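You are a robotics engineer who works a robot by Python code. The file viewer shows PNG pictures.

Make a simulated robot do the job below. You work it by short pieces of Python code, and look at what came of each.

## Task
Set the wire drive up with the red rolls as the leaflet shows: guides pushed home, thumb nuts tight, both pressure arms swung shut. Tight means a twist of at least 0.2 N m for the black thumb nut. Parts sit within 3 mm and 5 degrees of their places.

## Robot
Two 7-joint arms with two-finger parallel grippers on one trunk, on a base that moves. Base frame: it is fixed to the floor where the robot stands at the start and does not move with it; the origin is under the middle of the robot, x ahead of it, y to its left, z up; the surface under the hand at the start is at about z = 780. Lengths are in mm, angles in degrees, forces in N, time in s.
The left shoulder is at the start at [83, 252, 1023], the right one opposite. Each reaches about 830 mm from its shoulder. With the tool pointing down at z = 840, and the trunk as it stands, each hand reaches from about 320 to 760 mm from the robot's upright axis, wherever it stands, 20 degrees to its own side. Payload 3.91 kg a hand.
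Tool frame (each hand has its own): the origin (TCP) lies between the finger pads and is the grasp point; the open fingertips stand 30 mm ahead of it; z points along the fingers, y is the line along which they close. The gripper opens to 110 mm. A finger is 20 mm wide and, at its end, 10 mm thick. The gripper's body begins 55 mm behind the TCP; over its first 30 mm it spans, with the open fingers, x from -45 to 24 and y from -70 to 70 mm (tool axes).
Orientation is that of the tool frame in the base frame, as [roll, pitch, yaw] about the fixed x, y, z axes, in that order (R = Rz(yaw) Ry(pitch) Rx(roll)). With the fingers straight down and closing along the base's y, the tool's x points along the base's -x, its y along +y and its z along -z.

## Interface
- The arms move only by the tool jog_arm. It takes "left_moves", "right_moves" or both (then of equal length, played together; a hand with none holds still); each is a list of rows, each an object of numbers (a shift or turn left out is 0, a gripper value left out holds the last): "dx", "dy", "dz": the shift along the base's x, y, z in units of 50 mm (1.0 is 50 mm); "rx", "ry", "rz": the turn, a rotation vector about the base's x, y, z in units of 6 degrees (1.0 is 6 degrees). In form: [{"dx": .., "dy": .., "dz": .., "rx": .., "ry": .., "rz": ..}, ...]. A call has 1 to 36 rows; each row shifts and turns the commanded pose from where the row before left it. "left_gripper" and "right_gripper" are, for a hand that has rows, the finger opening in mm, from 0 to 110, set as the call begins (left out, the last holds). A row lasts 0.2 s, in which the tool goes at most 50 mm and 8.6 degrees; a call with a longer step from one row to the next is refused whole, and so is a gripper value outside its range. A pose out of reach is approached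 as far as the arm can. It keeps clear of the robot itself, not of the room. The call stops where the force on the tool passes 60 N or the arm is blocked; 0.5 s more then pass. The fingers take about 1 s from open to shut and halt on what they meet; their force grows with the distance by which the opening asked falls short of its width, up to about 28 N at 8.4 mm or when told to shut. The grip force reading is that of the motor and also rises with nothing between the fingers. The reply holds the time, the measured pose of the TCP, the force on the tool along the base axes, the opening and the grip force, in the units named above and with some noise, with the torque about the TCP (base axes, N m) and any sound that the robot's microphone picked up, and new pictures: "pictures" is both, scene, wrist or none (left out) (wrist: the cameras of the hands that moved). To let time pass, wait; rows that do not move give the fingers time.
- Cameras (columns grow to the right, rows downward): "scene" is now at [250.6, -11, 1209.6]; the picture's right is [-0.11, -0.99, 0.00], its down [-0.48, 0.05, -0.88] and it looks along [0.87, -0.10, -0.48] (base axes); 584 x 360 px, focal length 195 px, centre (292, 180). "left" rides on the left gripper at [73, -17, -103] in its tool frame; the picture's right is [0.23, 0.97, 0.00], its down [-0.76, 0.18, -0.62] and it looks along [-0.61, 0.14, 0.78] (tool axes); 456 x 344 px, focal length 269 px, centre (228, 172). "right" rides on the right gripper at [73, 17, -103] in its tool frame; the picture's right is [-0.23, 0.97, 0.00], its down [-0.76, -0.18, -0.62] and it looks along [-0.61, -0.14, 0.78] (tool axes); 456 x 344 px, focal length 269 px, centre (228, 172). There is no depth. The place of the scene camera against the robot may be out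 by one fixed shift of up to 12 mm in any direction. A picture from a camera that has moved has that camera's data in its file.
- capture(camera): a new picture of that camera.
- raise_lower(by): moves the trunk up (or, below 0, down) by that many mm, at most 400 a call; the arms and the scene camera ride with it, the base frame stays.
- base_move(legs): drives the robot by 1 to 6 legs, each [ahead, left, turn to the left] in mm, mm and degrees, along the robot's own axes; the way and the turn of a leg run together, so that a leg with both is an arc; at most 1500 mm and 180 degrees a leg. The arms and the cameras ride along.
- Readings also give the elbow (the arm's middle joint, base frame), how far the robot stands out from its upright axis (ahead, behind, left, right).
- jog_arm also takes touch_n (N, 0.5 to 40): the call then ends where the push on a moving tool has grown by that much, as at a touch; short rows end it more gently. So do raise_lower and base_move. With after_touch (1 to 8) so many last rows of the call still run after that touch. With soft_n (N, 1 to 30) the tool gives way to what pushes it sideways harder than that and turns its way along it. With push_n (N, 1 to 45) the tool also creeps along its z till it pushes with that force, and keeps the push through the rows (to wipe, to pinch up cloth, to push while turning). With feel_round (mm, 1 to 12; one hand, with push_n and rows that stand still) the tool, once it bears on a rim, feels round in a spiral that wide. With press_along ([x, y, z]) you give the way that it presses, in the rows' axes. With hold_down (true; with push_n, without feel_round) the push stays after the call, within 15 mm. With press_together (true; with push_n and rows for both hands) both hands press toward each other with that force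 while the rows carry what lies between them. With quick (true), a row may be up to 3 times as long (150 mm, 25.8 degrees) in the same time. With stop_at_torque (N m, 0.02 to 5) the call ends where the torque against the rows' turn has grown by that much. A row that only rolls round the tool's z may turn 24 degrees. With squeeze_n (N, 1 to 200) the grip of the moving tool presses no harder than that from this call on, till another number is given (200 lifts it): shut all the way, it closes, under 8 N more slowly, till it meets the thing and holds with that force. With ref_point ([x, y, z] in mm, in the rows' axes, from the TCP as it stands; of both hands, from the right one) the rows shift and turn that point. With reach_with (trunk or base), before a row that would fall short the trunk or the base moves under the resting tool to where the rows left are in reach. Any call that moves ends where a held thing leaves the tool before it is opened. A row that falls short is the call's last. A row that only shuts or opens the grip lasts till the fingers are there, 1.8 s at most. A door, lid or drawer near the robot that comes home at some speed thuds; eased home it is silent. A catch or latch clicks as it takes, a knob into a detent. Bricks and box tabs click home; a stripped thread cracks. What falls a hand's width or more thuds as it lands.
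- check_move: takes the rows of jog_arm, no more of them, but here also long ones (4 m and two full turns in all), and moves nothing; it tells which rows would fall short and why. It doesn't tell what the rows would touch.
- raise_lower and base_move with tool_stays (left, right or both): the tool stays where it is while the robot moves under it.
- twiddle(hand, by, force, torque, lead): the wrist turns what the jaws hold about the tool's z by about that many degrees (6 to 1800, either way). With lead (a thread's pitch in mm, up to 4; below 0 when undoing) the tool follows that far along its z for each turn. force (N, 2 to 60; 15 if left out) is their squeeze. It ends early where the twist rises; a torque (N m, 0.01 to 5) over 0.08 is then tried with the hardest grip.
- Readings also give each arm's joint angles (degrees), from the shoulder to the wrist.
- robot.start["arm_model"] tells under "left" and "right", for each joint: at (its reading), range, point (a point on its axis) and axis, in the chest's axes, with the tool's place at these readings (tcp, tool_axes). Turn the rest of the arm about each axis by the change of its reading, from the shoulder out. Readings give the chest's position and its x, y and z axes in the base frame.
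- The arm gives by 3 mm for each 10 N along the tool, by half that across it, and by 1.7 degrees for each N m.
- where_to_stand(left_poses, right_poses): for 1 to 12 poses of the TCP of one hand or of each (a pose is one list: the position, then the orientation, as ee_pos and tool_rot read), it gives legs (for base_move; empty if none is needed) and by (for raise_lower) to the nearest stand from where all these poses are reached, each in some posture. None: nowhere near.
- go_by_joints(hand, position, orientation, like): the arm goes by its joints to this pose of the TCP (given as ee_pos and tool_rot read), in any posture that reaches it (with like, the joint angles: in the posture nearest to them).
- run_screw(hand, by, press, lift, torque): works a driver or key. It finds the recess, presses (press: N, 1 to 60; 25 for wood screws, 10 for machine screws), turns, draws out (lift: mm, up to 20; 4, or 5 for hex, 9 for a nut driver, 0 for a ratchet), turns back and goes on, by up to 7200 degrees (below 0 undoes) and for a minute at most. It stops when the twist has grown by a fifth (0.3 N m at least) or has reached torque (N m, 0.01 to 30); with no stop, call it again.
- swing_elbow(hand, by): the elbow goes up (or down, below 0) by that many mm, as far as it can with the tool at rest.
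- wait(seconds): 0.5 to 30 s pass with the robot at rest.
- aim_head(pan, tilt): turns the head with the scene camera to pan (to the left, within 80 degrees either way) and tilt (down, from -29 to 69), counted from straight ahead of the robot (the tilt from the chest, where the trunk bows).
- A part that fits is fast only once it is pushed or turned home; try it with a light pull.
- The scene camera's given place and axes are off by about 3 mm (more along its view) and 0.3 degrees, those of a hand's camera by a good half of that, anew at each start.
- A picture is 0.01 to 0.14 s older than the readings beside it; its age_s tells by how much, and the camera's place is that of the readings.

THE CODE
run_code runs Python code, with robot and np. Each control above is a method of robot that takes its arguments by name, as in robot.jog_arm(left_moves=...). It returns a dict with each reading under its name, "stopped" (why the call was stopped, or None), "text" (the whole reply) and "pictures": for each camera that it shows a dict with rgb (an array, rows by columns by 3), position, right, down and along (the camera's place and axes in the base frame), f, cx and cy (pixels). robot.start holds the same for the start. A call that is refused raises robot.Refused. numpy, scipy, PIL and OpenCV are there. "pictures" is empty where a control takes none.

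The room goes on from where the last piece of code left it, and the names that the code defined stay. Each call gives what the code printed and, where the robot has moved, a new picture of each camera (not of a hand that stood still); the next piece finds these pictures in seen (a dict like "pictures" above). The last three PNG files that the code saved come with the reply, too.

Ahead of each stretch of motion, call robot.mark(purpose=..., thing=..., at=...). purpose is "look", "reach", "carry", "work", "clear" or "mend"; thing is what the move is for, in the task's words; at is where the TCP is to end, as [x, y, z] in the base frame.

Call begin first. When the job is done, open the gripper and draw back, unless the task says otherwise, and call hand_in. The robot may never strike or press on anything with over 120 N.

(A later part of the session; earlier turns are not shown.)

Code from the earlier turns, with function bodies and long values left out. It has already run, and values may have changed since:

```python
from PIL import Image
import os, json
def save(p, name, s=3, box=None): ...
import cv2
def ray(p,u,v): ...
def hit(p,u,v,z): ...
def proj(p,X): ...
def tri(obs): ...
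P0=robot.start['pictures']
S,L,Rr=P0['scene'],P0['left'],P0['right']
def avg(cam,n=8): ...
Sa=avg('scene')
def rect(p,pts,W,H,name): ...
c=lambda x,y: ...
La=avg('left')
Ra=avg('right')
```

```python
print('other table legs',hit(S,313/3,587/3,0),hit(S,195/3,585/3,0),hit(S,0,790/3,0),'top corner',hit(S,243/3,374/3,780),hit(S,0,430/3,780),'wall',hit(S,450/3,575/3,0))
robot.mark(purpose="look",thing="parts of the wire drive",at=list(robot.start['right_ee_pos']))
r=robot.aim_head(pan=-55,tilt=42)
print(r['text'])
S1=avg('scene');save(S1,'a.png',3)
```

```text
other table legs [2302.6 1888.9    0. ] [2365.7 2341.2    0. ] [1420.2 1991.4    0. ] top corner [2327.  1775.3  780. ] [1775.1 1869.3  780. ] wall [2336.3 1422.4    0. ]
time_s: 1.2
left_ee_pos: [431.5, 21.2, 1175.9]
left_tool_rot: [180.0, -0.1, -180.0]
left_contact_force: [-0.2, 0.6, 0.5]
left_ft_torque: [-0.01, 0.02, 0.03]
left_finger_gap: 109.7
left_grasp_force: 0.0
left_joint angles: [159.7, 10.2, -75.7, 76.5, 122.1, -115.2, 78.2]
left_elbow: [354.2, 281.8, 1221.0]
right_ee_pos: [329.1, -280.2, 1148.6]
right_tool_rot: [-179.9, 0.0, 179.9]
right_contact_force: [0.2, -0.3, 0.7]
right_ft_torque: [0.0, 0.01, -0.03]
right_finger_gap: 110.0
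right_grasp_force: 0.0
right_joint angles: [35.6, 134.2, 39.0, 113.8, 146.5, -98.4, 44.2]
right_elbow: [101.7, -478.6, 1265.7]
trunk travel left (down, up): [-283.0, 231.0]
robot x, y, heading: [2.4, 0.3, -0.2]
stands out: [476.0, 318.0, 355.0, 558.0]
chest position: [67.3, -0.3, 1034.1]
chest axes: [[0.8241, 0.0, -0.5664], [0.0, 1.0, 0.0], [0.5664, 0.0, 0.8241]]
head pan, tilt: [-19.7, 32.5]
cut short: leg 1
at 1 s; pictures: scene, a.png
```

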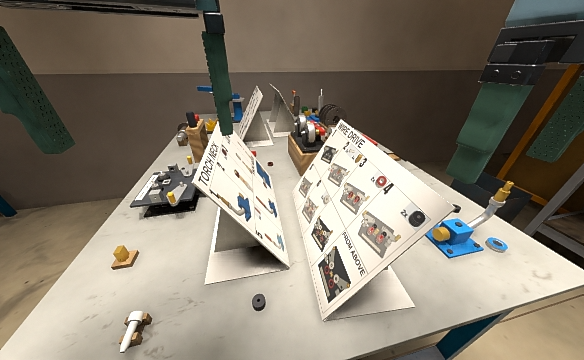

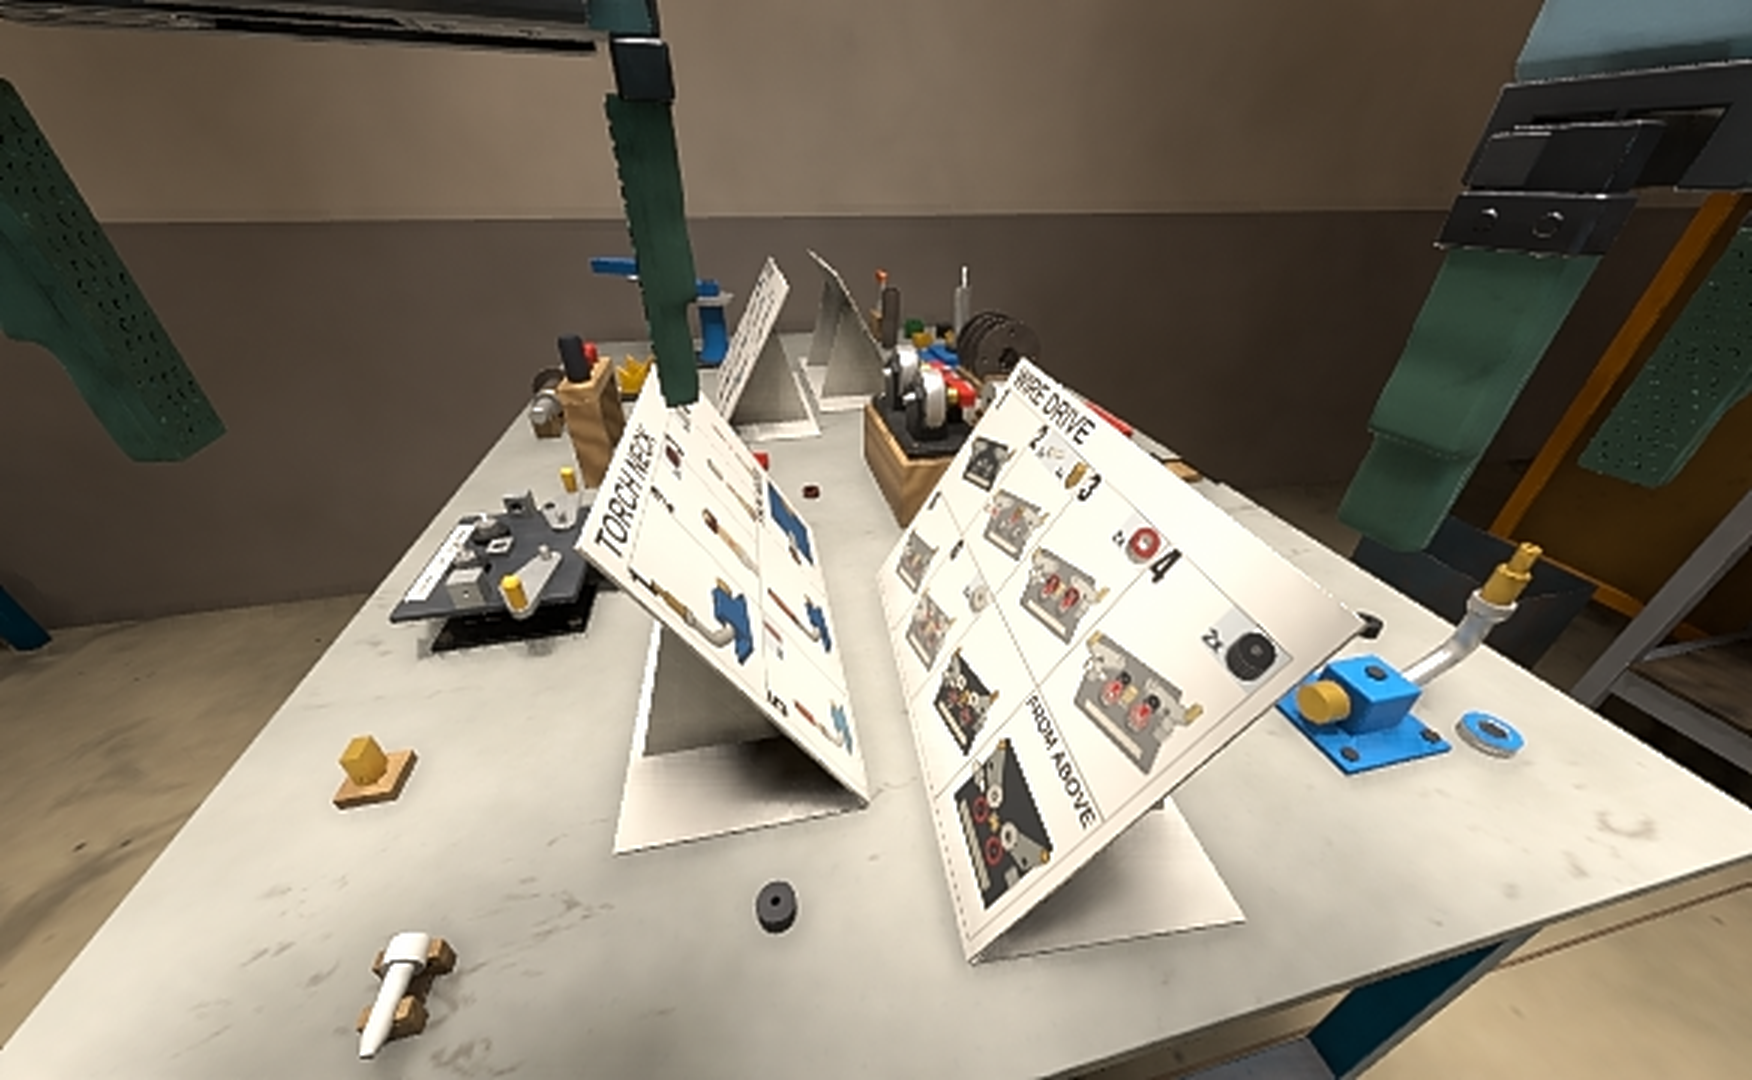

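```python
from PIL import ImageDraw
def zoom(p,box,s,name,pts=None,grid=10,lines=None,gamma=1.0):
    a=np.clip(np.array(p['rgb']),0,255).astype(float)
    a=255*(a/255)**gamma
    im=Image.fromarray(a.astype(np.uint8)).crop(box)
    im=im.resize((int(im.width*s),int(im.height*s)),Image.BICUBIC)
    d=ImageDraw.Draw(im)
    if grid:
        for u in range(-(-box[0]//grid)*grid,box[2],grid):
            d.line([((u-box[0])*s,0),((u-box[0])*s,8)],fill=(255,255,0));d.text(((u-box[0])*s+2,8),str(u),fill=(255,0,255))
        for v in range(-(-box[1]//grid)*grid,box[3],grid):
            d.line([(0,(v-box[1])*s),(8,(v-box[1])*s)],fill=(255,255,0));d.text((10,(v-box[1])*s-4),str(v),fill=(255,0,255))
    if pts is not None:
        for u,v in np.reshape(pts,(-1,2)):
            x,y=(u-box[0])*s,(v-box[1])*s;d.ellipse([x-1.2,y-1.2,x+1.2,y+1.2],fill=(0,255,0))
    if lines is not None:
        for ln in lines:
            d.line([((u-box[0])*s,(v-box[1])*s) for u,v in ln],fill=(0,255,0))
    if name: im.save(name)
    return im
def side(ims,name):
    W=sum(i.width for i in ims);H=max(i.height for i in ims);o=Image.new('RGB',(W,H));x=0
    for i in ims:o.paste(i,(x,0));x+=i.width
    o.save(name)
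side([zoom(Sa,(160,290,210,340),10,None),zoom(La,(280,42,330,92),10,None),zoom(S1,(110,305,160,355),10,None)],'a.png')
side([zoom(Sa,(160,222,210,272),10,None),zoom(La,(280,132,330,182),10,None),zoom(S1,(100,232,150,282),10,None)],'b.png')
zoom(S1,(120,145,220,225),12,'c.png')
```

```text
at 1 s; pictures: a.png, b.png, c.png
```

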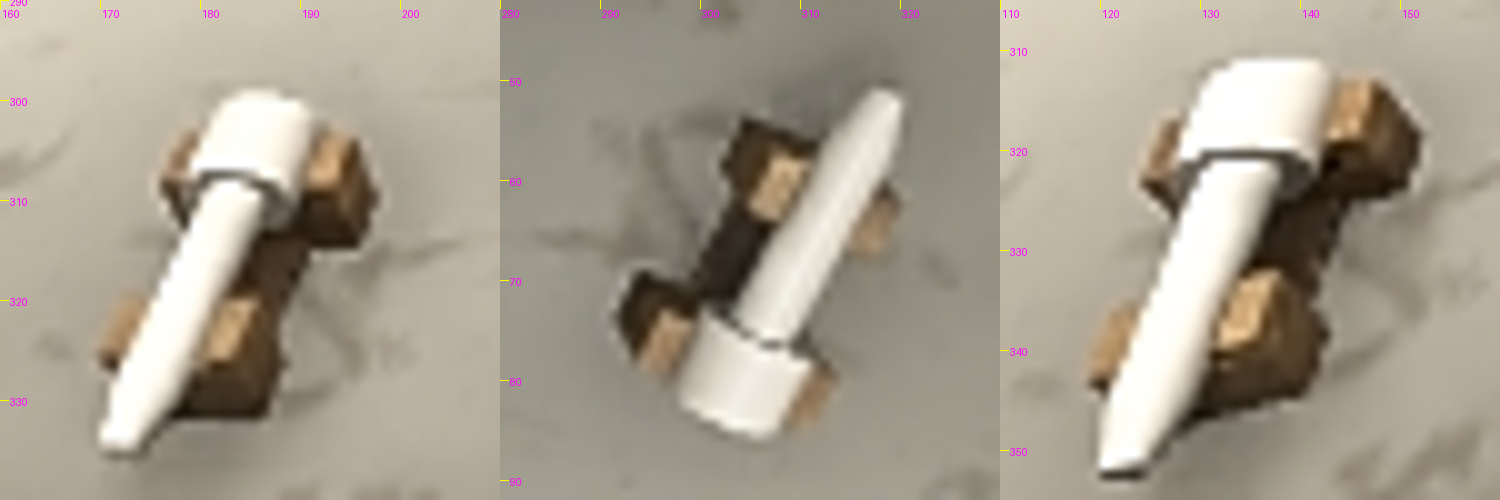

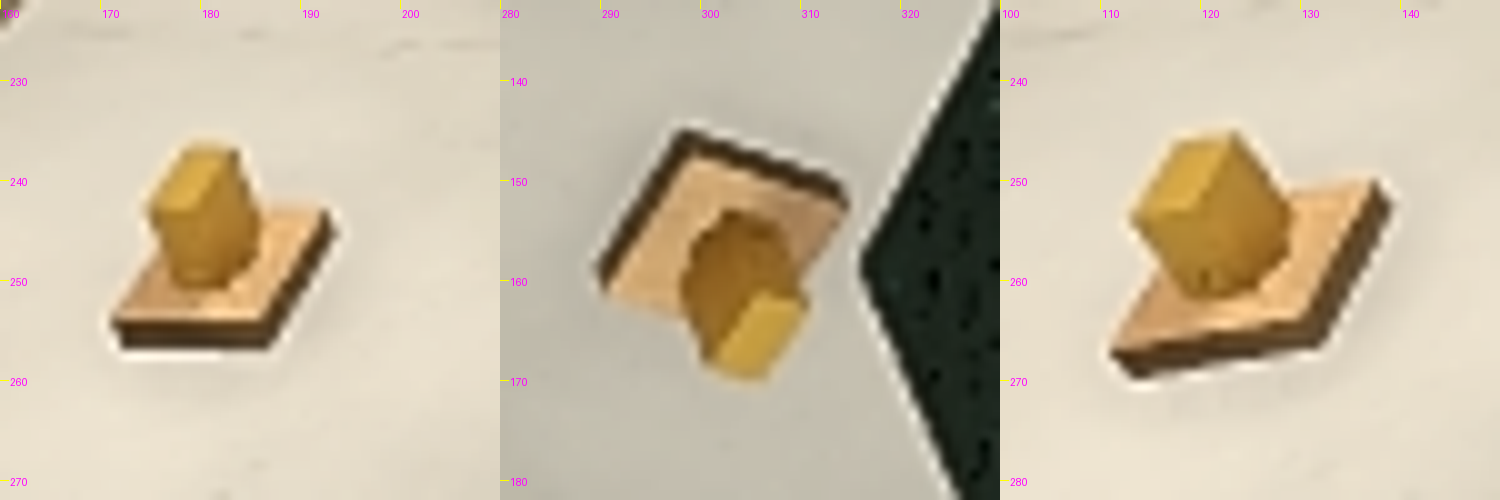

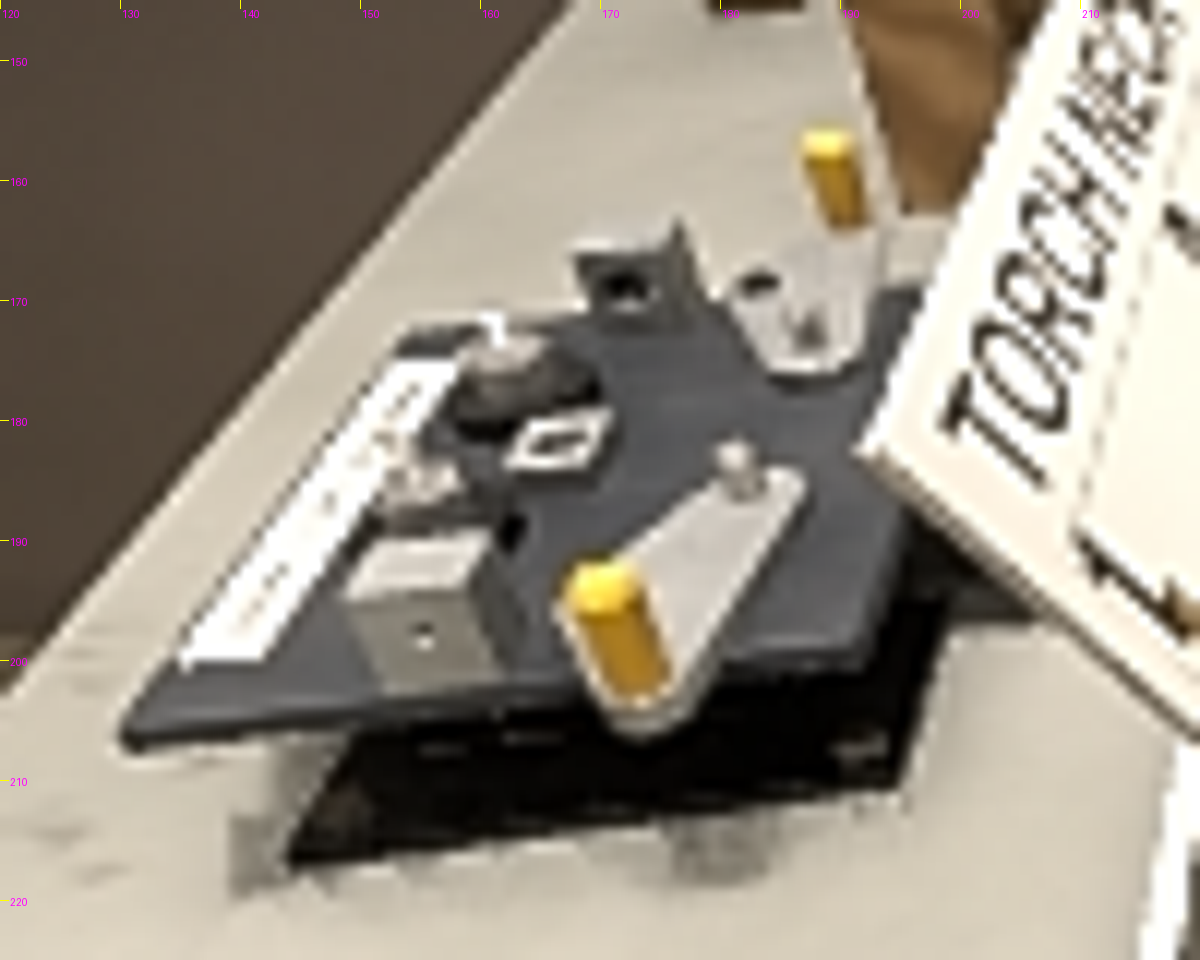

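```python
print('tip',tri([(Sa,172,334.5),(La,318.6,51.5),(S1,122.3,351.8)]))
print('head',tri([(Sa,185,305.8),(La,304.7,79.3),(S1,135.5,317.5)]))
print('cradle corner',tri([(Sa,186.7,331.7),(La,304.2,53.7),(S1,140.7,344)]))
print('brass top',tri([(Sa,179.3,239.8),(La,306.2,165.4),(S1,118.3,249.7)]))
print('brass holder corner',tri([(Sa,186.8,256.7),(La,298,144.6),(S1,132.3,266.7)]))
print([hit(La,u,v,828) for u,v in [(306.3,160.7),(310.8,162.2),(306,170),(301.5,168.7)]])
from scipy.spatial.transform import Rotation as Rot
from scipy.optimize import least_squares
AM=robot.start['arm_model']
def fk(h,q,allp=False):
    m=AM[h];T=np.eye(4);pts=[]
    for i in range(7):
        ax=np.array(m['axis'][i]);ax=ax/np.linalg.norm(ax);p=np.array(m['point'][i])
        pts.append(T[:3,:3]@p+T[:3,3])
        R=Rot.from_rotvec(ax*np.radians(q[i]-m['at'][i])).as_matrix()
        A=np.eye(4);A[:3,:3]=R;A[:3,3]=p-R@p;T=T@A
    pos=T[:3,:3]@np.array(m['tcp'])+T[:3,3];Rt=T[:3,:3]@np.array(m['tool_axes']).T
    return (pos,Rt,pts) if allp else (pos,Rt)
def Rm(rpy): return Rot.from_euler('xyz',rpy,degrees=True).as_matrix()
C=np.array(r['chest axes']).T;cp=np.array(r['chest position'])
for h in ['left','right']:
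    p,R,pts=fk(h,r[h+'_joint angles'],True);print(h,C@p+cp,np.round(C@R,2),[C@x+cp for x in pts])
def Rdown(yaw): return Rm([180,0,180+yaw])
def rows_to(p0,R0,p1,R1,vs=40,ws=7.5,n=None):
    d=np.array(p1,float)-np.array(p0);w=np.degrees(Rot.from_matrix(R1@R0.T).as_rotvec())
    if n is None:n=max(1,int(np.ceil(np.linalg.norm(d)/vs)),int(np.ceil(np.linalg.norm(w)/ws)))
    return [dict(zip(['dx','dy','dz','rx','ry','rz'],map(float,list(d/n/50)+list(w/n/6)))) for i in range(n)]
for yaw in [-6,174]:
    c=robot.check_move(left_moves=rows_to(r['left_ee_pos'],Rm(r['left_tool_rot']),[497,177,830],Rdown(yaw)))
    print(yaw,c['text'])
```

```text
tip (array([443. , 181.9, 804.4]), [array([-0.1, -0.3]), array([ 0.5, -0.1]), array([ 0.8, -0.2])])
head (array([492.1, 177.4, 803.8]), [array([-0.1, -0.5]), array([-0., -0.]), array([0.2, 0.5])])
cradle corner (array([456.1, 167.5, 781.3]), [array([-0.2, -0.5]), array([ 0.6, -0.2]), array([ 1.1, -0.1])])
brass top (array([659.8, 248.5, 820. ]), [array([-0.6, -0.3]), array([-0.3, -0.1]), array([0.5, 0.2])])
brass holder corner (array([638.3, 231.3, 776.9]), [array([-0.1, -0.1]), array([ 0.1, -0. ]), array([ 0.3, -0.1])])
[array([643.3, 240.3, 828. ]), array([644.7, 251. , 828. ]), array([666.4, 249.7, 828. ]), array([665.3, 238.9, 828. ])]
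left [ 431.9   21.8 1175.5] [[-1. -0.  0.]
 [-0.  1.  0.]
 [-0.  0. -1.]] [array([  83.8,  181.7, 1022.8]), array([  83.8,  251.7, 1022.8]), array([ 164.1,  269.4, 1079.4]), array([ 351.3,  282.1, 1220.6]), array([ 393.1,  206.8, 1276.8]), array([ 431.9,   21.7, 1365.6]), array([ 431.9,   21.7, 1310.6])]
right [ 328.9 -280.2 1148. ] [[-1. -0.  0.]
 [-0.  1. -0.]
 [-0. -0. -1.]] [array([  83.8, -182.3, 1022.8]), array([  83.8, -252.3, 1022.8]), array([  82.4, -323.9, 1092.4]), array([ 102.4, -477.7, 1268.8]), array([ 181. , -424.2, 1307.7]), array([ 329. , -279.9, 1338.1]), array([ 329. , -280. , 1283.1])]
-6 every row is in reach
174 left hand would fall short: row 16, 17, 18, 19, 20, 21, 22, 23, 24 (row 16: joint 1, 7 at its end (1 is at the shoulder); short by 12.0 mm and 6.0 degrees; another posture of the arm reaches the last pose; with reach_with the robot looks for a place from which the rows are in reach)
at 1 s; pictures: scene
```

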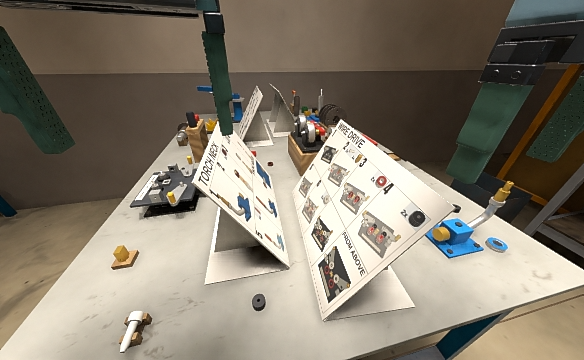

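```python
ST=dict(r)
def upd(r,show=True):
    global ST
    ST.update({k:v for k,v in r.items() if k not in('pictures',)})
    if show:
        skip=('elbow','chest axes','stands out','trunk travel','head pan')
        print(' | '.join(l for l in r['text'].split('\n') if not any(s in l for s in skip)), '| stopped:',r['stopped'])
    return r
def pose(h): return np.array(ST[h+'_ee_pos'],float),Rm(ST[h+'_tool_rot'])
def dense(h,wps,rad=60,start=None):
    p0,R0=start or pose(h)
    P=[p0]+[np.array(w[0],float) for w in wps];Rs=[R0]
    for w in wps: Rs.append(Rs[-1] if w[1] is None else w[1])
    W=[np.zeros(3)]
    ps=[];rs=[]
    # polyline parameter t in [0,n], corners rounded by quadratic Bezier
    n=len(P)-1
    def at(t):
        i=min(int(t),n-1);f=t-i
        return P[i]+(P[i+1]-P[i])*f,Rot.from_rotvec(Rot.from_matrix(Rs[i+1]@Rs[i].T).as_rotvec()*f).as_matrix()@Rs[i]
    Ls=[max(np.linalg.norm(P[i+1]-P[i]),1e-6) for i in range(n)]
    for t in np.linspace(0,n,200*n+1):
        p,R=at(t);k=int(round(t))
        if 0<k<n:
            a=min(0.5,rad/Ls[k-1]);b=min(0.5,rad/Ls[k])
            if k-a<=t<=k+b:
                s=0.5*(t-(k-a))/a if t<k else 0.5+0.5*(t-k)/b
                p=(1-s)**2*at(k-a)[0]+2*s*(1-s)*P[k]+s*s*at(k+b)[0]
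        ps.append(p);rs.append(R)
    return np.array(ps),Rot.from_matrix(np.array(rs))
def cost(ps,rs,vs,ws):
    d=np.linalg.norm(np.diff(ps,axis=0),axis=1)/vs;w=np.degrees((rs[1:]*rs[:-1].inv()).magnitude())/ws
    return np.r_[0,np.cumsum(np.maximum(d,w)+1e-9)]
def mkrows(ps,rs,c,n):
    w=np.ones(n)
    if n>=4:w[0]=w[-1]=0.5
    s=np.r_[0,np.cumsum(w)]/w.sum()*c[-1]
    idx=np.clip(np.searchsorted(c,s),0,len(c)-1);idx[0]=0;idx[-1]=len(c)-1
    out=[]
    for i,j in zip(idx[:-1],idx[1:]):
        d=(ps[j]-ps[i])/50;rv=np.degrees((rs[j]*rs[i].inv()).as_rotvec())/6
        out.append(dict(zip(['dx','dy','dz','rx','ry','rz'],map(float,list(d)+list(rv)))))
    return out
def plan(left=None,right=None,vs=42,ws=7.5,rad=60):
    D={}
    for h,w in(('left',left),('right',right)):
        if w: ps,rs=dense(h,w,rad);D[h]=(ps,rs,cost(ps,rs,vs,ws))
    n=int(np.ceil(max(d[2][-1] for d in D.values())))
    n=max(n,1)
    if n>=3:n+=1
    return {h+'_moves':mkrows(*d,n) for h,d in D.items()}
def move(left=None,right=None,vs=42,ws=7.5,rad=60,check=True,show=True,**kw):
    rows=plan(left,right,vs,ws,rad)
    if check:
        t=robot.check_move(**rows)['text']
        if 'every row is in reach' not in t: raise RuntimeError('CHECK: '+t)
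    return upd(robot.jog_arm(**rows,**kw),show)
def chk(left=None,right=None,**k):
    rows=plan(left,right,vs=k.get('vs',60),ws=k.get('ws',12));return robot.check_move(**rows)['text']
def mark(p,t,at): robot.mark(purpose=p,thing=t,at=[float(x) for x in at])
print(chk(left=[([470,177,1130],Rdown(-6)),([492,177,830],None),([492,177,1000],None),([510,110,900],Rdown(90))]))
print(chk(right=[([470,-260,1000],Rdown(90)),([470,-260,840],None),([470,-260,930],None),([510,0,930],None)]))
print(chk(right=[([470,-260,1000],Rdown(-90)),([470,-260,840],None),([470,-260,930],None),([510,0,930],None)]))
```

```text
every row is in reach
right hand would fall short: row 14, 15, 16 (row 14: joint 2 at its end (1 is at the shoulder); short by 41.0 mm and 0.0 degrees; another posture of the arm reaches the last pose; with reach_with the robot looks for a place from which the rows are in reach)
right hand would fall short: row 14, 15, 16 (row 14: joint 2 at its end (1 is at the shoulder); short by 41.0 mm and 0.0 degrees; another posture of the arm reaches the last pose; with reach_with the robot looks for a place from which the rows are in reach)
at 1 s; pictures: scene
```

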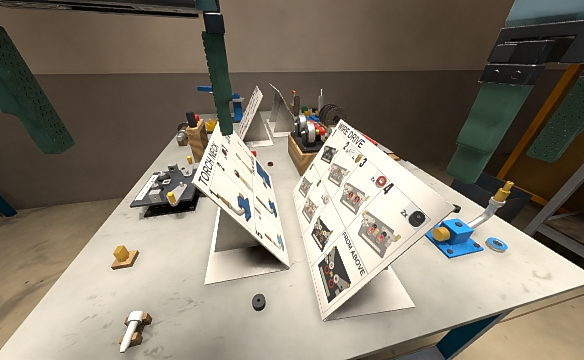

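```python
mark("reach","white inlet guide",[492,177,832])
r=move(left=[([470,177,1120],Rdown(-6)),([492,177,880],None)],rad=120,left_gripper=44)
L1=avg('left');zoom(L1,(0,0,456,344),3,'a.png',grid=20)
```

```text
time_s: 3.7 | left_ee_pos: [491.5, 177.7, 879.2] | left_tool_rot: [179.6, -0.1, 174.1] | left_contact_force: [0.5, -0.4, -0.7] | left_ft_torque: [0.01, 0.01, 0.02] | left_finger_gap: 44.1 | left_grasp_force: 0.0 | left_joint angles: [132.4, 41.7, -91.9, 109.8, 96.7, -91.5, 62.1] | right_ee_pos: [329.0, -280.1, 1148.8] | right_tool_rot: [-179.9, 0.0, 179.9] | right_contact_force: [0.2, 0.4, 0.2] | right_ft_torque: [0.01, 0.0, 0.01] | right_finger_gap: 110.0 | right_grasp_force: 0.1 | right_joint angles: [35.6, 134.2, 39.0, 113.8, 146.5, -98.3, 44.2] | left joints allow a turn about the tool's z of: [230.0, -110.0] | robot x, y, heading: [2.4, 0.3, -0.2] | chest position: [67.3, -0.2, 1034.2] | stopped: None
at 4 s; pictures: scene, left, a.png
```

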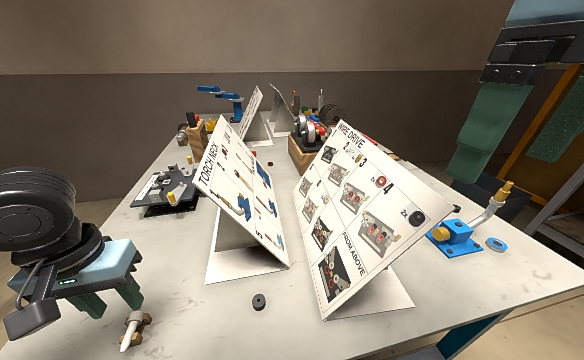

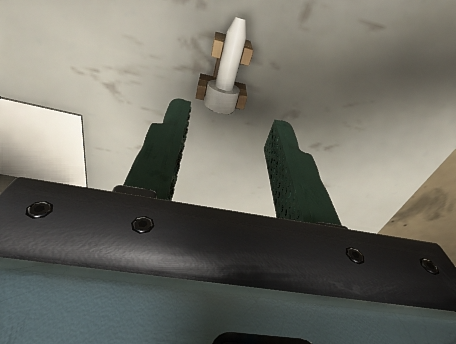

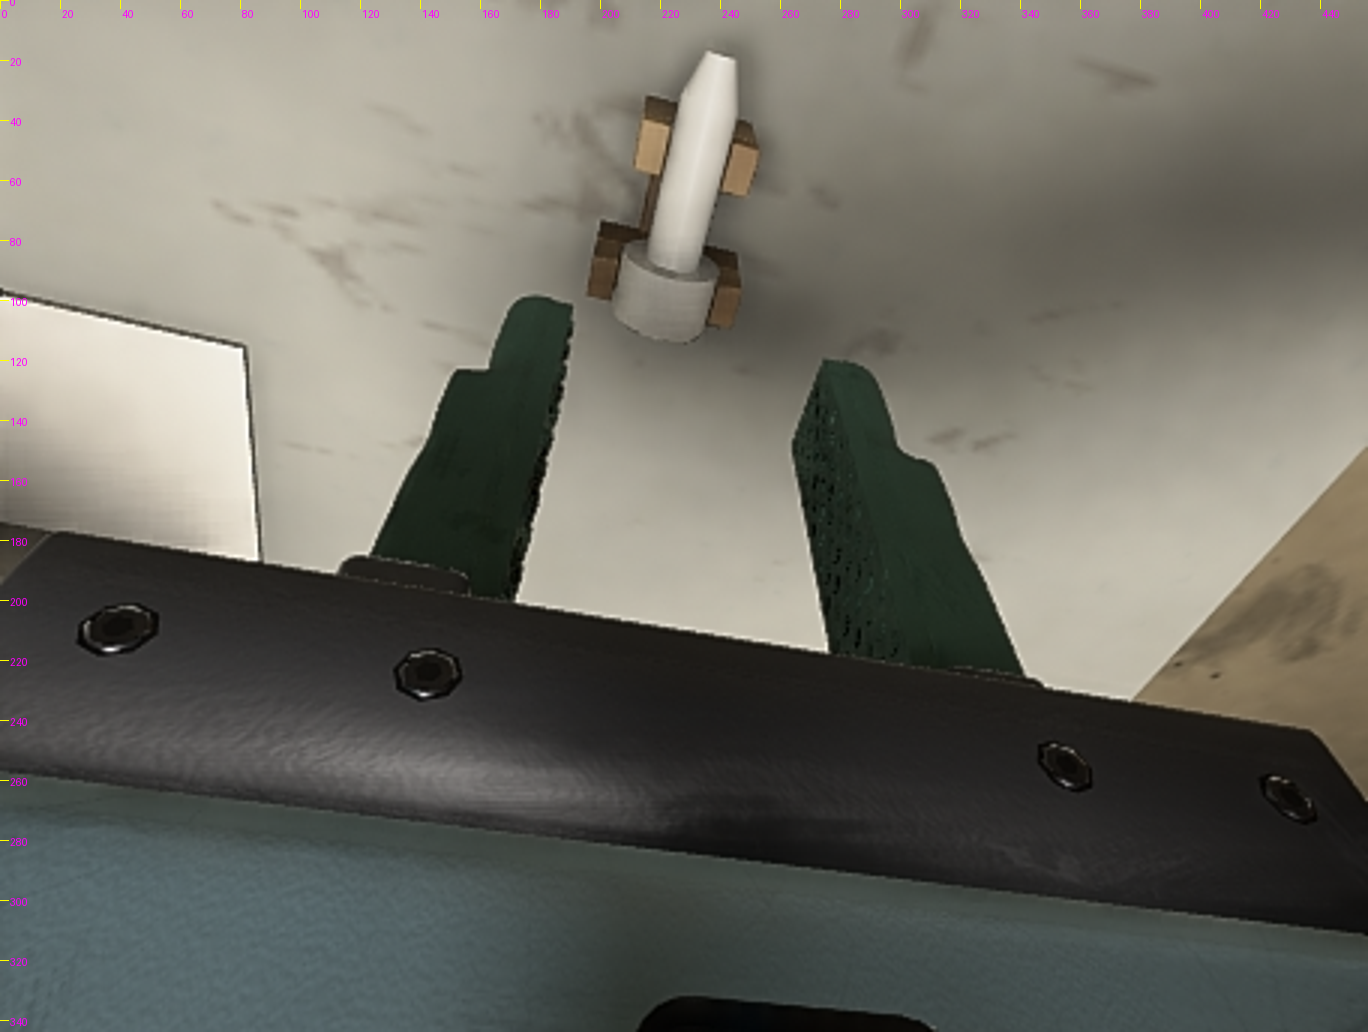

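```python
def fingerlines(p,h,gap=None,ps=None):
    pos,R=ps or pose(h);g=(gap or ST[h+'_finger_gap'])/2;o=[]
    for s in(-1,1):
        q=np.array([[10,s*g,-10],[10,s*g,30],[-10,s*g,30],[-10,s*g,-10]],float)
        o.append(proj(p,q@R.T+pos))
    return o
zoom(L1,(160,5,300,165),8,'a.png',lines=fingerlines(L1,'left'))
zoom(La,(60,60,420,220),4,'b.png',lines=fingerlines(La,'left',109.7,(np.array(robot.start['left_ee_pos']),Rm(robot.start['left_tool_rot']))))
pos,R=pose('left');print(R.T@(L1['position']-pos),[np.round(R.T@L1[k],4).tolist() for k in['right','down','along']])
```

```text
[  72.3  -16.4 -103.7] [[0.2254, 0.9742, 0.0024], [-0.7615, 0.1778, -0.6232], [-0.6076, 0.1386, 0.782]]
at 4 s; pictures: a.png, b.png
```

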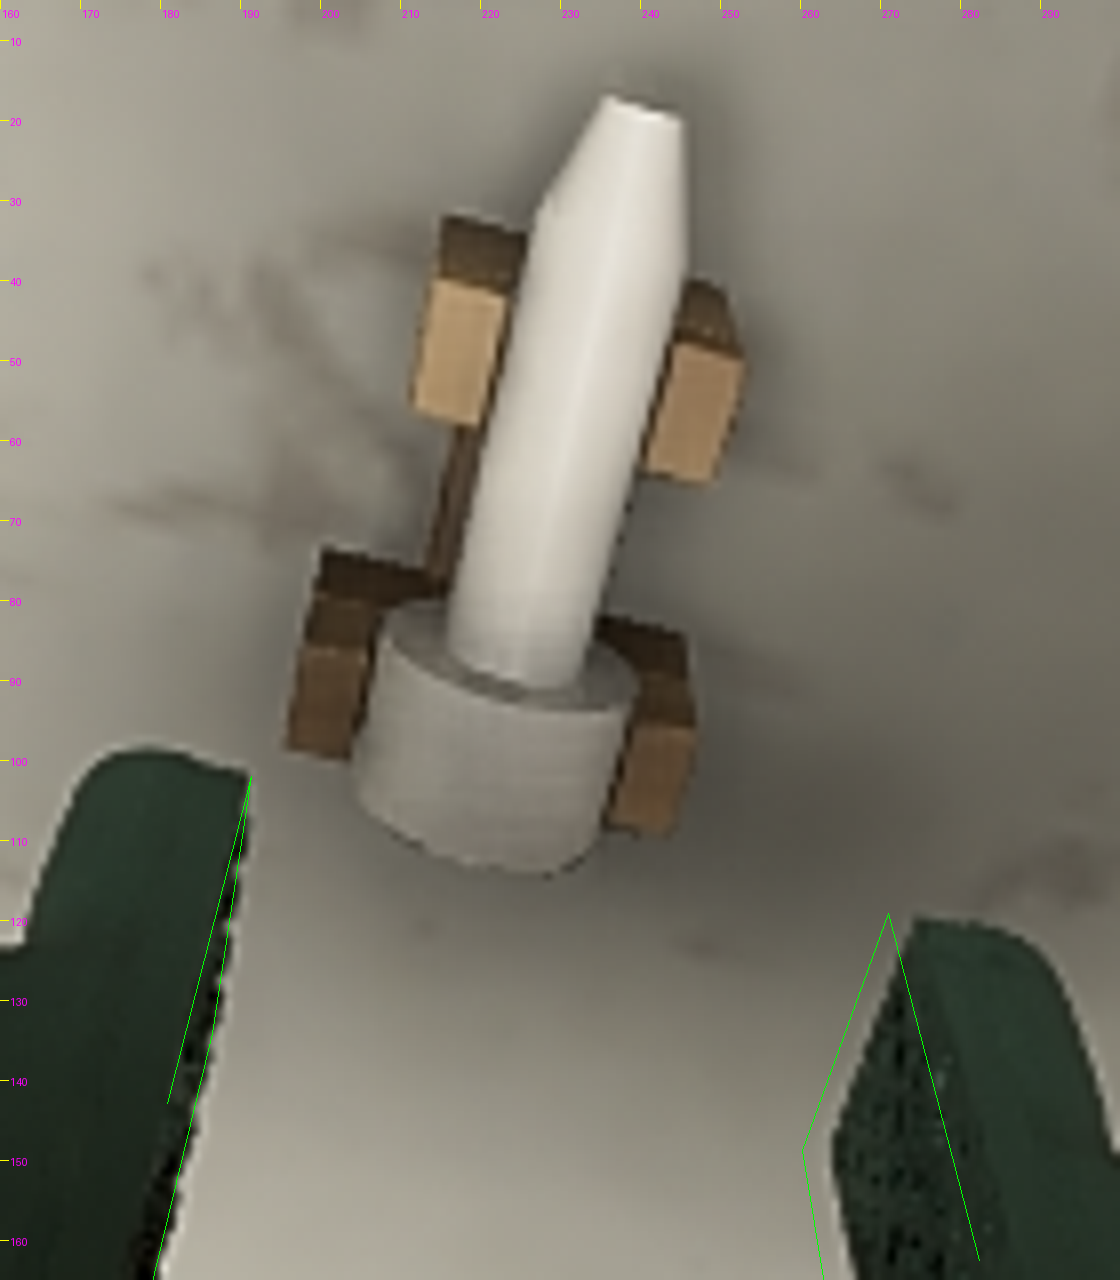

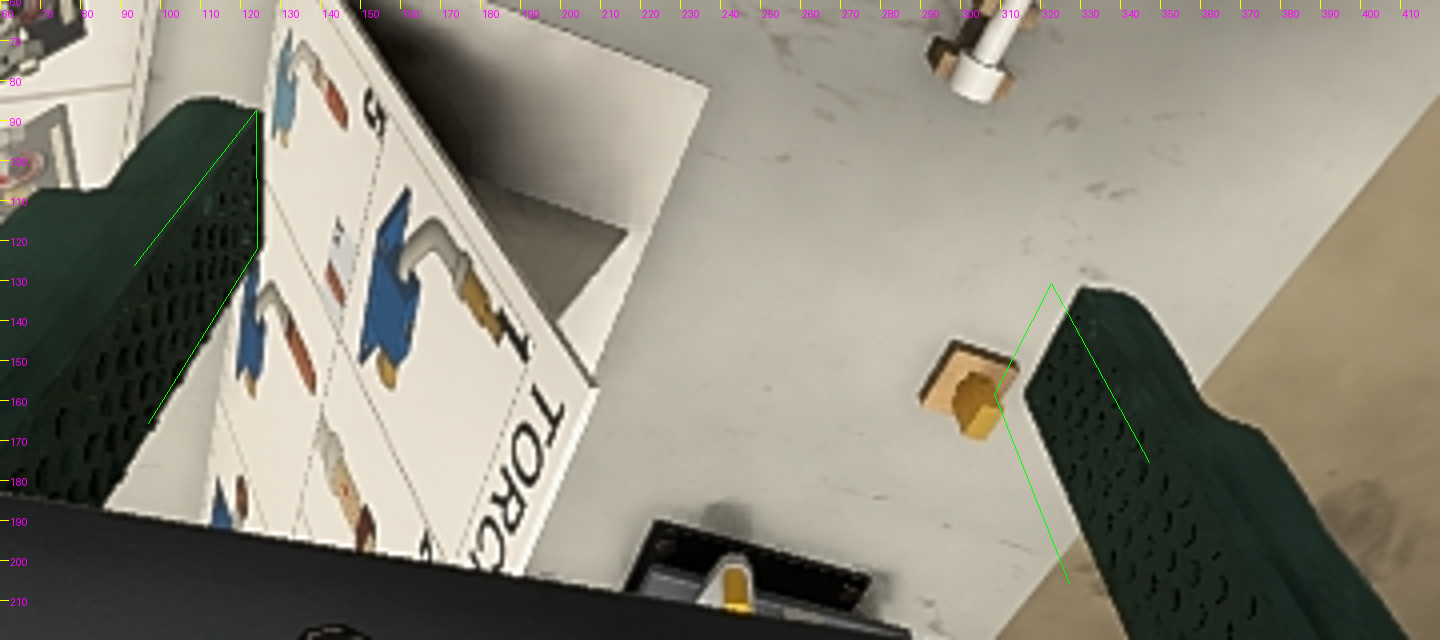

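```python
def totool(p,ps):
    pos,R=ps;q=dict(p);q['position']=R.T@(np.array(p['position'])-pos)
    for k in['right','down','along']:q[k]=R.T@np.array(p[k])
    return q
ps0L=(np.array(robot.start['left_ee_pos']),Rm(robot.start['left_tool_rot']));ps0R=(np.array(robot.start['right_ee_pos']),Rm(robot.start['right_tool_rot']))
T0=totool(La,ps0L);T1=totool(L1,pose('left'));TR=totool(Ra,ps0R)
print(T0['position'],T1['position'],TR['position'])
print([hit(T0,u,v,30) for u,v in[(126,88),(330,131.8),(316,158.5)]])
print([hit(T1,u,v,30) for u,v in[(191.2,101.8),(274.3,119.8),(264,148)]])
print([hit(TR,u,v,30) for u,v in[(133,135),(145.5,161),(334.5,91),(334.5,123)]])
for n,a,b,c in[('frontcheekL near-left',(214,39.7),(307.5,57),(185.3,325.5)),('frontcheekL far-left',(211.3,56.3),(304.3,62.7),(185.7,319.8)),('rear L far-left',(195.7,98.3),(293.3,78),(195,303.3)),('base corner',(215.5,31.7),(304.2,53.7),(186.7,331.7)),('rear base',(200.3,73),(293.3,69),(196,314.5)),('tip',(240.4,18.3),(318.6,51.5),(172,334.5)),('rear R far-right',(244,109.3),(310.5,85),(178,303))]:
    print(n,tri([(L1,*a),(La,*b)]),tri([(L1,*a),(La,*b),(Sa,*c)]))
print('torch corner',tri([(L1,82,115.5),(La,237.3,82)]))
for z in(802,804):
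    print(z,[hit(L1,u,v,z) for u,v in[(240.4,18.3),(207.8,83.5),(239.6,90.5),(204,103),(234.3,109.5),(216,82),(234,86),(227,31),(246,36)]])
```

```text
[  72.7  -15.3 -103.7] [  72.3  -16.4 -103.7] [  71.6   16.8 -104. ]
[array([ 10.1, -54. ,  30. ]), array([10.3, 59. , 30. ]), array([-8.9, 59.3, 30. ])]
[array([ 10.1, -22.2,  30. ]), array([10.1, 23.9, 30. ]), array([-8.9, 24. , 30. ])]
[array([  6.2, -54.3,  30. ]), array([-12.7, -54.9,  30. ]), array([ 6.9, 58.3, 30. ]), array([-12. ,  58.6,  30. ])]
frontcheekL near-left (array([455.8, 165.3, 808.8]), [array([ 0.1, -1.6]), array([-0.2,  0.6])]) (array([457. , 165.9, 801.3]), [array([ 1.3, -2.1]), array([-1.2,  0.1]), array([-0.6, -0.5])])
frontcheekL far-left (array([465.9, 164.4, 807.1]), [array([-0.1, -1.4]), array([-0.1,  0.5])]) (array([465.8, 165.2, 804.6]), [array([ 1.4, -2.5]), array([0. , 0.1]), array([ 0.7, -1. ])])
rear L far-left (array([494.4, 156.1, 807.6]), [array([-0.3, -1.2]), array([0. , 0.5])]) (array([493.9, 156.7, 806.6]), [array([ 0.7, -2.3]), array([0.3, 0.1]), array([ 0.7, -0.9])])
base corner (array([456.5, 165.5, 784.8]), [array([ 0.1, -0.9]), array([-0.1,  0.3])]) (array([456.5, 166.4, 781.2]), [array([ 1.4, -1.7]), array([-0.2, -0.1]), array([ 0.5, -0.9])])
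rear base (array([485.3, 157.1, 784.3]), [array([-0.1, -0.4]), array([-0. ,  0.2])]) (array([485. , 157.7, 782.7]), [array([ 0.9, -1.4]), array([ 0.2, -0.1]), array([ 0.6, -0.8])])
tip (array([443. , 179.3, 809.5]), [array([ 0.2, -1. ]), array([-0.2,  0.4])]) (array([443.1, 180.4, 805.6]), [array([ 1.8, -1.8]), array([-0.2, -0.1]), array([ 0.6, -0.8])])
rear R far-right (array([498.3, 190.1, 808.7]), [array([-0.2, -0.5]), array([0. , 0.2])]) (array([498.6, 191.2, 805.8]), [array([ 1.1, -1.7]), array([ 0.1, -0.1]), array([ 0.6, -0.9])])
torch corner (array([531.1,  64.4, 784.3]), [array([-0. , -0.1]), array([-0. ,  0.1])])
802 [array([444.7, 179.7, 802. ]), array([486. , 163.6, 802. ]), array([488.2, 185.9, 802. ]), array([500.4, 162. , 802. ]), array([502.7, 184.2, 802. ]), array([484.3, 169. , 802. ]), array([485.5, 181.6, 802. ]), array([452.4, 172.7, 802. ]), array([453.7, 184.6, 802. ])]
804 [array([444.4, 179.6, 804. ]), array([485.3, 163.6, 804. ]), array([487.4, 185.7, 804. ]), array([499.5, 162.1, 804. ]), array([501.8, 184. , 804. ]), array([483.6, 169. , 804. ]), array([484.8, 181.4, 804. ]), array([452. , 172.6, 804. ]), array([453.3, 184.4, 804. ])]
at 4 s; pictures: none, as the robot has not moved
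```

```python
def vheight(p,base,top,z0):
    B=hit(p,*base,z0);zs=np.arange(z0,z0+60,0.1)
    e=[np.linalg.norm(proj(p,[B[0],B[1],z])-top) for z in zs];i=np.argmin(e);return B,round(zs[i]-z0,1),round(e[i],2)
print(vheight(L1,(200.3,73),(198,84.7),784),vheight(L1,(215.5,31.7),(214,39.7),784),vheight(L1,(245.7,84),(247,96),784),vheight(L1,(250.5,40.7),(253.3,49.7),784))
def ortho(p,z,c,yaw,W,H,s,name=None,gamma=1.0,grid=10,pts=None,lines=None):
    # top view of plane z: picture right = direction yaw, up = its left
    a=np.array([np.cos(np.radians(yaw)),np.sin(np.radians(yaw)),0]);b=np.array([-a[1],a[0],0])
    X,Y=np.meshgrid((np.arange(int(W*s))+.5)/s-W/2,H/2-(np.arange(int(H*s))+.5)/s)
    Pw=np.array([c[0],c[1],z])+X[...,None]*a+Y[...,None]*b
    uv=proj(p,Pw).astype(np.float32)-0.5
    im=cv2.remap(np.array(p['rgb']).astype(np.float32),uv[...,0],uv[...,1],cv2.INTER_CUBIC)
    im=Image.fromarray((255*(np.clip(im,0,255)/255)**gamma).astype(np.uint8));d=ImageDraw.Draw(im)
    if grid:
        for x in range(-int(W/2//grid)*grid,int(W/2)+1,grid):
            d.text(((x+W/2)*s+2,0),str(x),fill=(255,0,255))
            for y in range(-int(H/2//grid)*grid,int(H/2)+1,grid):
                px,py=(x+W/2)*s,(H/2-y)*s;d.line([(px-2,py),(px+2,py)],fill=(0,255,255));d.line([(px,py-2),(px,py+2)],fill=(0,255,255))
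        for y in range(-int(H/2//grid)*grid,int(H/2)+1,grid): d.text((0,(H/2-y)*s-10),str(y),fill=(255,0,255))
    if lines is not None:
        for ln in lines: d.line([((x+W/2)*s,(H/2-y)*s) for x,y in ln],fill=(0,255,0))
    if name:im.save(name)
    return im
def stack(ims,name):
    W=max(i.width for i in ims);H=sum(i.height for i in ims);o=Image.new('RGB',(W,H));y=0
    for i in ims:o.paste(i,(0,y));y+=i.height
    o.save(name)
stack([ortho(p,806,(475,176),-6.2,90,50,8,gamma=0.8,grid=5) for p in(L1,La,S1)],'a.png')
```

```text
(array([485.7, 157.1, 784. ]), np.float64(23.1), np.float64(0.36)) (array([457.1, 165.5, 784. ]), np.float64(22.6), np.float64(0.3)) (array([489.7, 191.4, 784. ]), np.float64(22.3), np.float64(0.52)) (array([459.7, 189.7, 784. ]), np.float64(23.1), np.float64(0.18))
at 4 s; pictures: a.png
```

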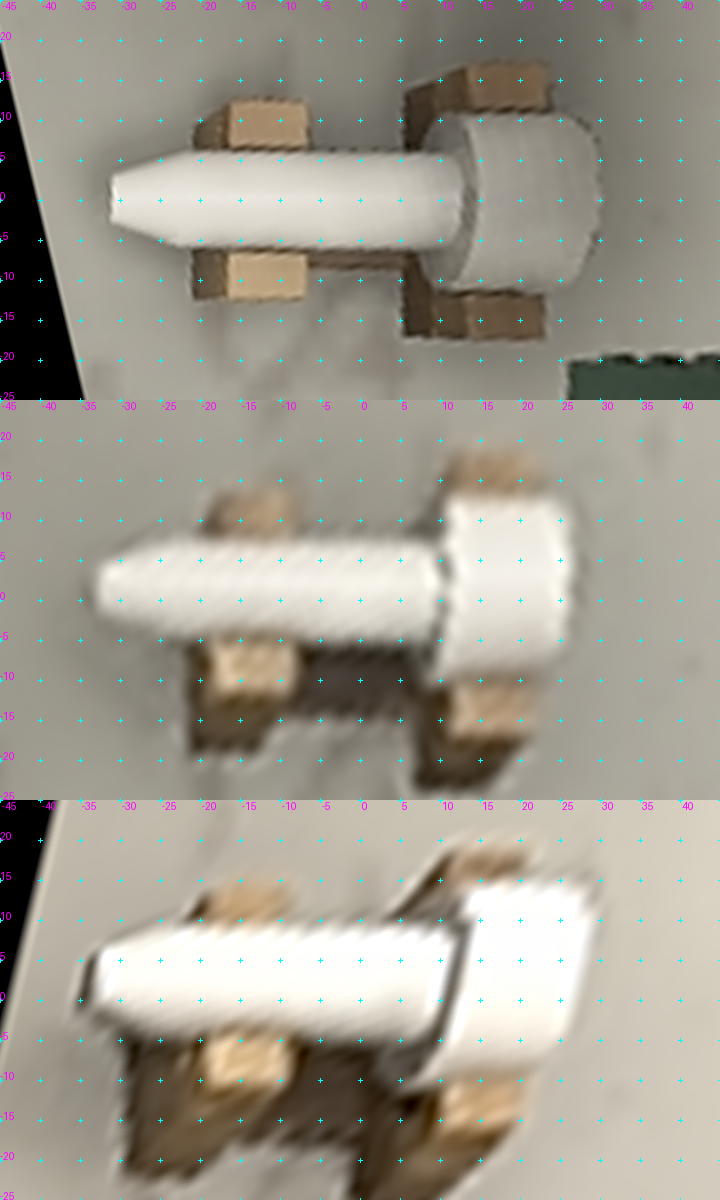

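```python
mark("reach","white inlet guide",[496.8,172.8,836])
r=move(left=[([496.8,172.8,843],Rdown(-6.2))],vs=20,left_gripper=29)
L2=avg('left')
stack([ortho(p,807,(475,176),-6.2,90,50,10,gamma=0.7,grid=5) for p in(L1,L2)],'a.png')
zoom(L2,(160,5,300,165),6,'b.png',lines=fingerlines(L2,'left'),gamma=0.7)
print(totool(L2,pose('left'))['position'])
```

```text
time_s: 4.5 | left_ee_pos: [498.3, 173.2, 843.1] | left_tool_rot: [-179.8, 0.1, 173.5] | left_contact_force: [1.0, 0.1, 0.4] | left_ft_torque: [0.01, -0.01, 0.03] | left_finger_gap: 29.2 | left_grasp_force: 0.0 | left_joint angles: [128.5, 41.0, -93.2, 109.2, 92.6, -88.2, 61.5] | right_ee_pos: [329.3, -280.2, 1148.6] | right_tool_rot: [-179.9, 0.0, 179.9] | right_contact_force: [-2.0, -0.8, 0.3] | right_ft_torque: [-0.02, -0.01, -0.02] | right_finger_gap: 110.0 | right_grasp_force: 0.0 | right_joint angles: [35.6, 134.2, 39.0, 113.8, 146.5, -98.3, 44.2] | left joints allow a turn about the tool's z of: [230.0, -110.0] | robot x, y, heading: [2.4, 0.3, -0.2] | chest position: [67.5, -0.3, 1034.1] | stopped: None
[  72.9  -15.7 -103.6]
at 4 s; pictures: scene, left, a.png, b.png
```

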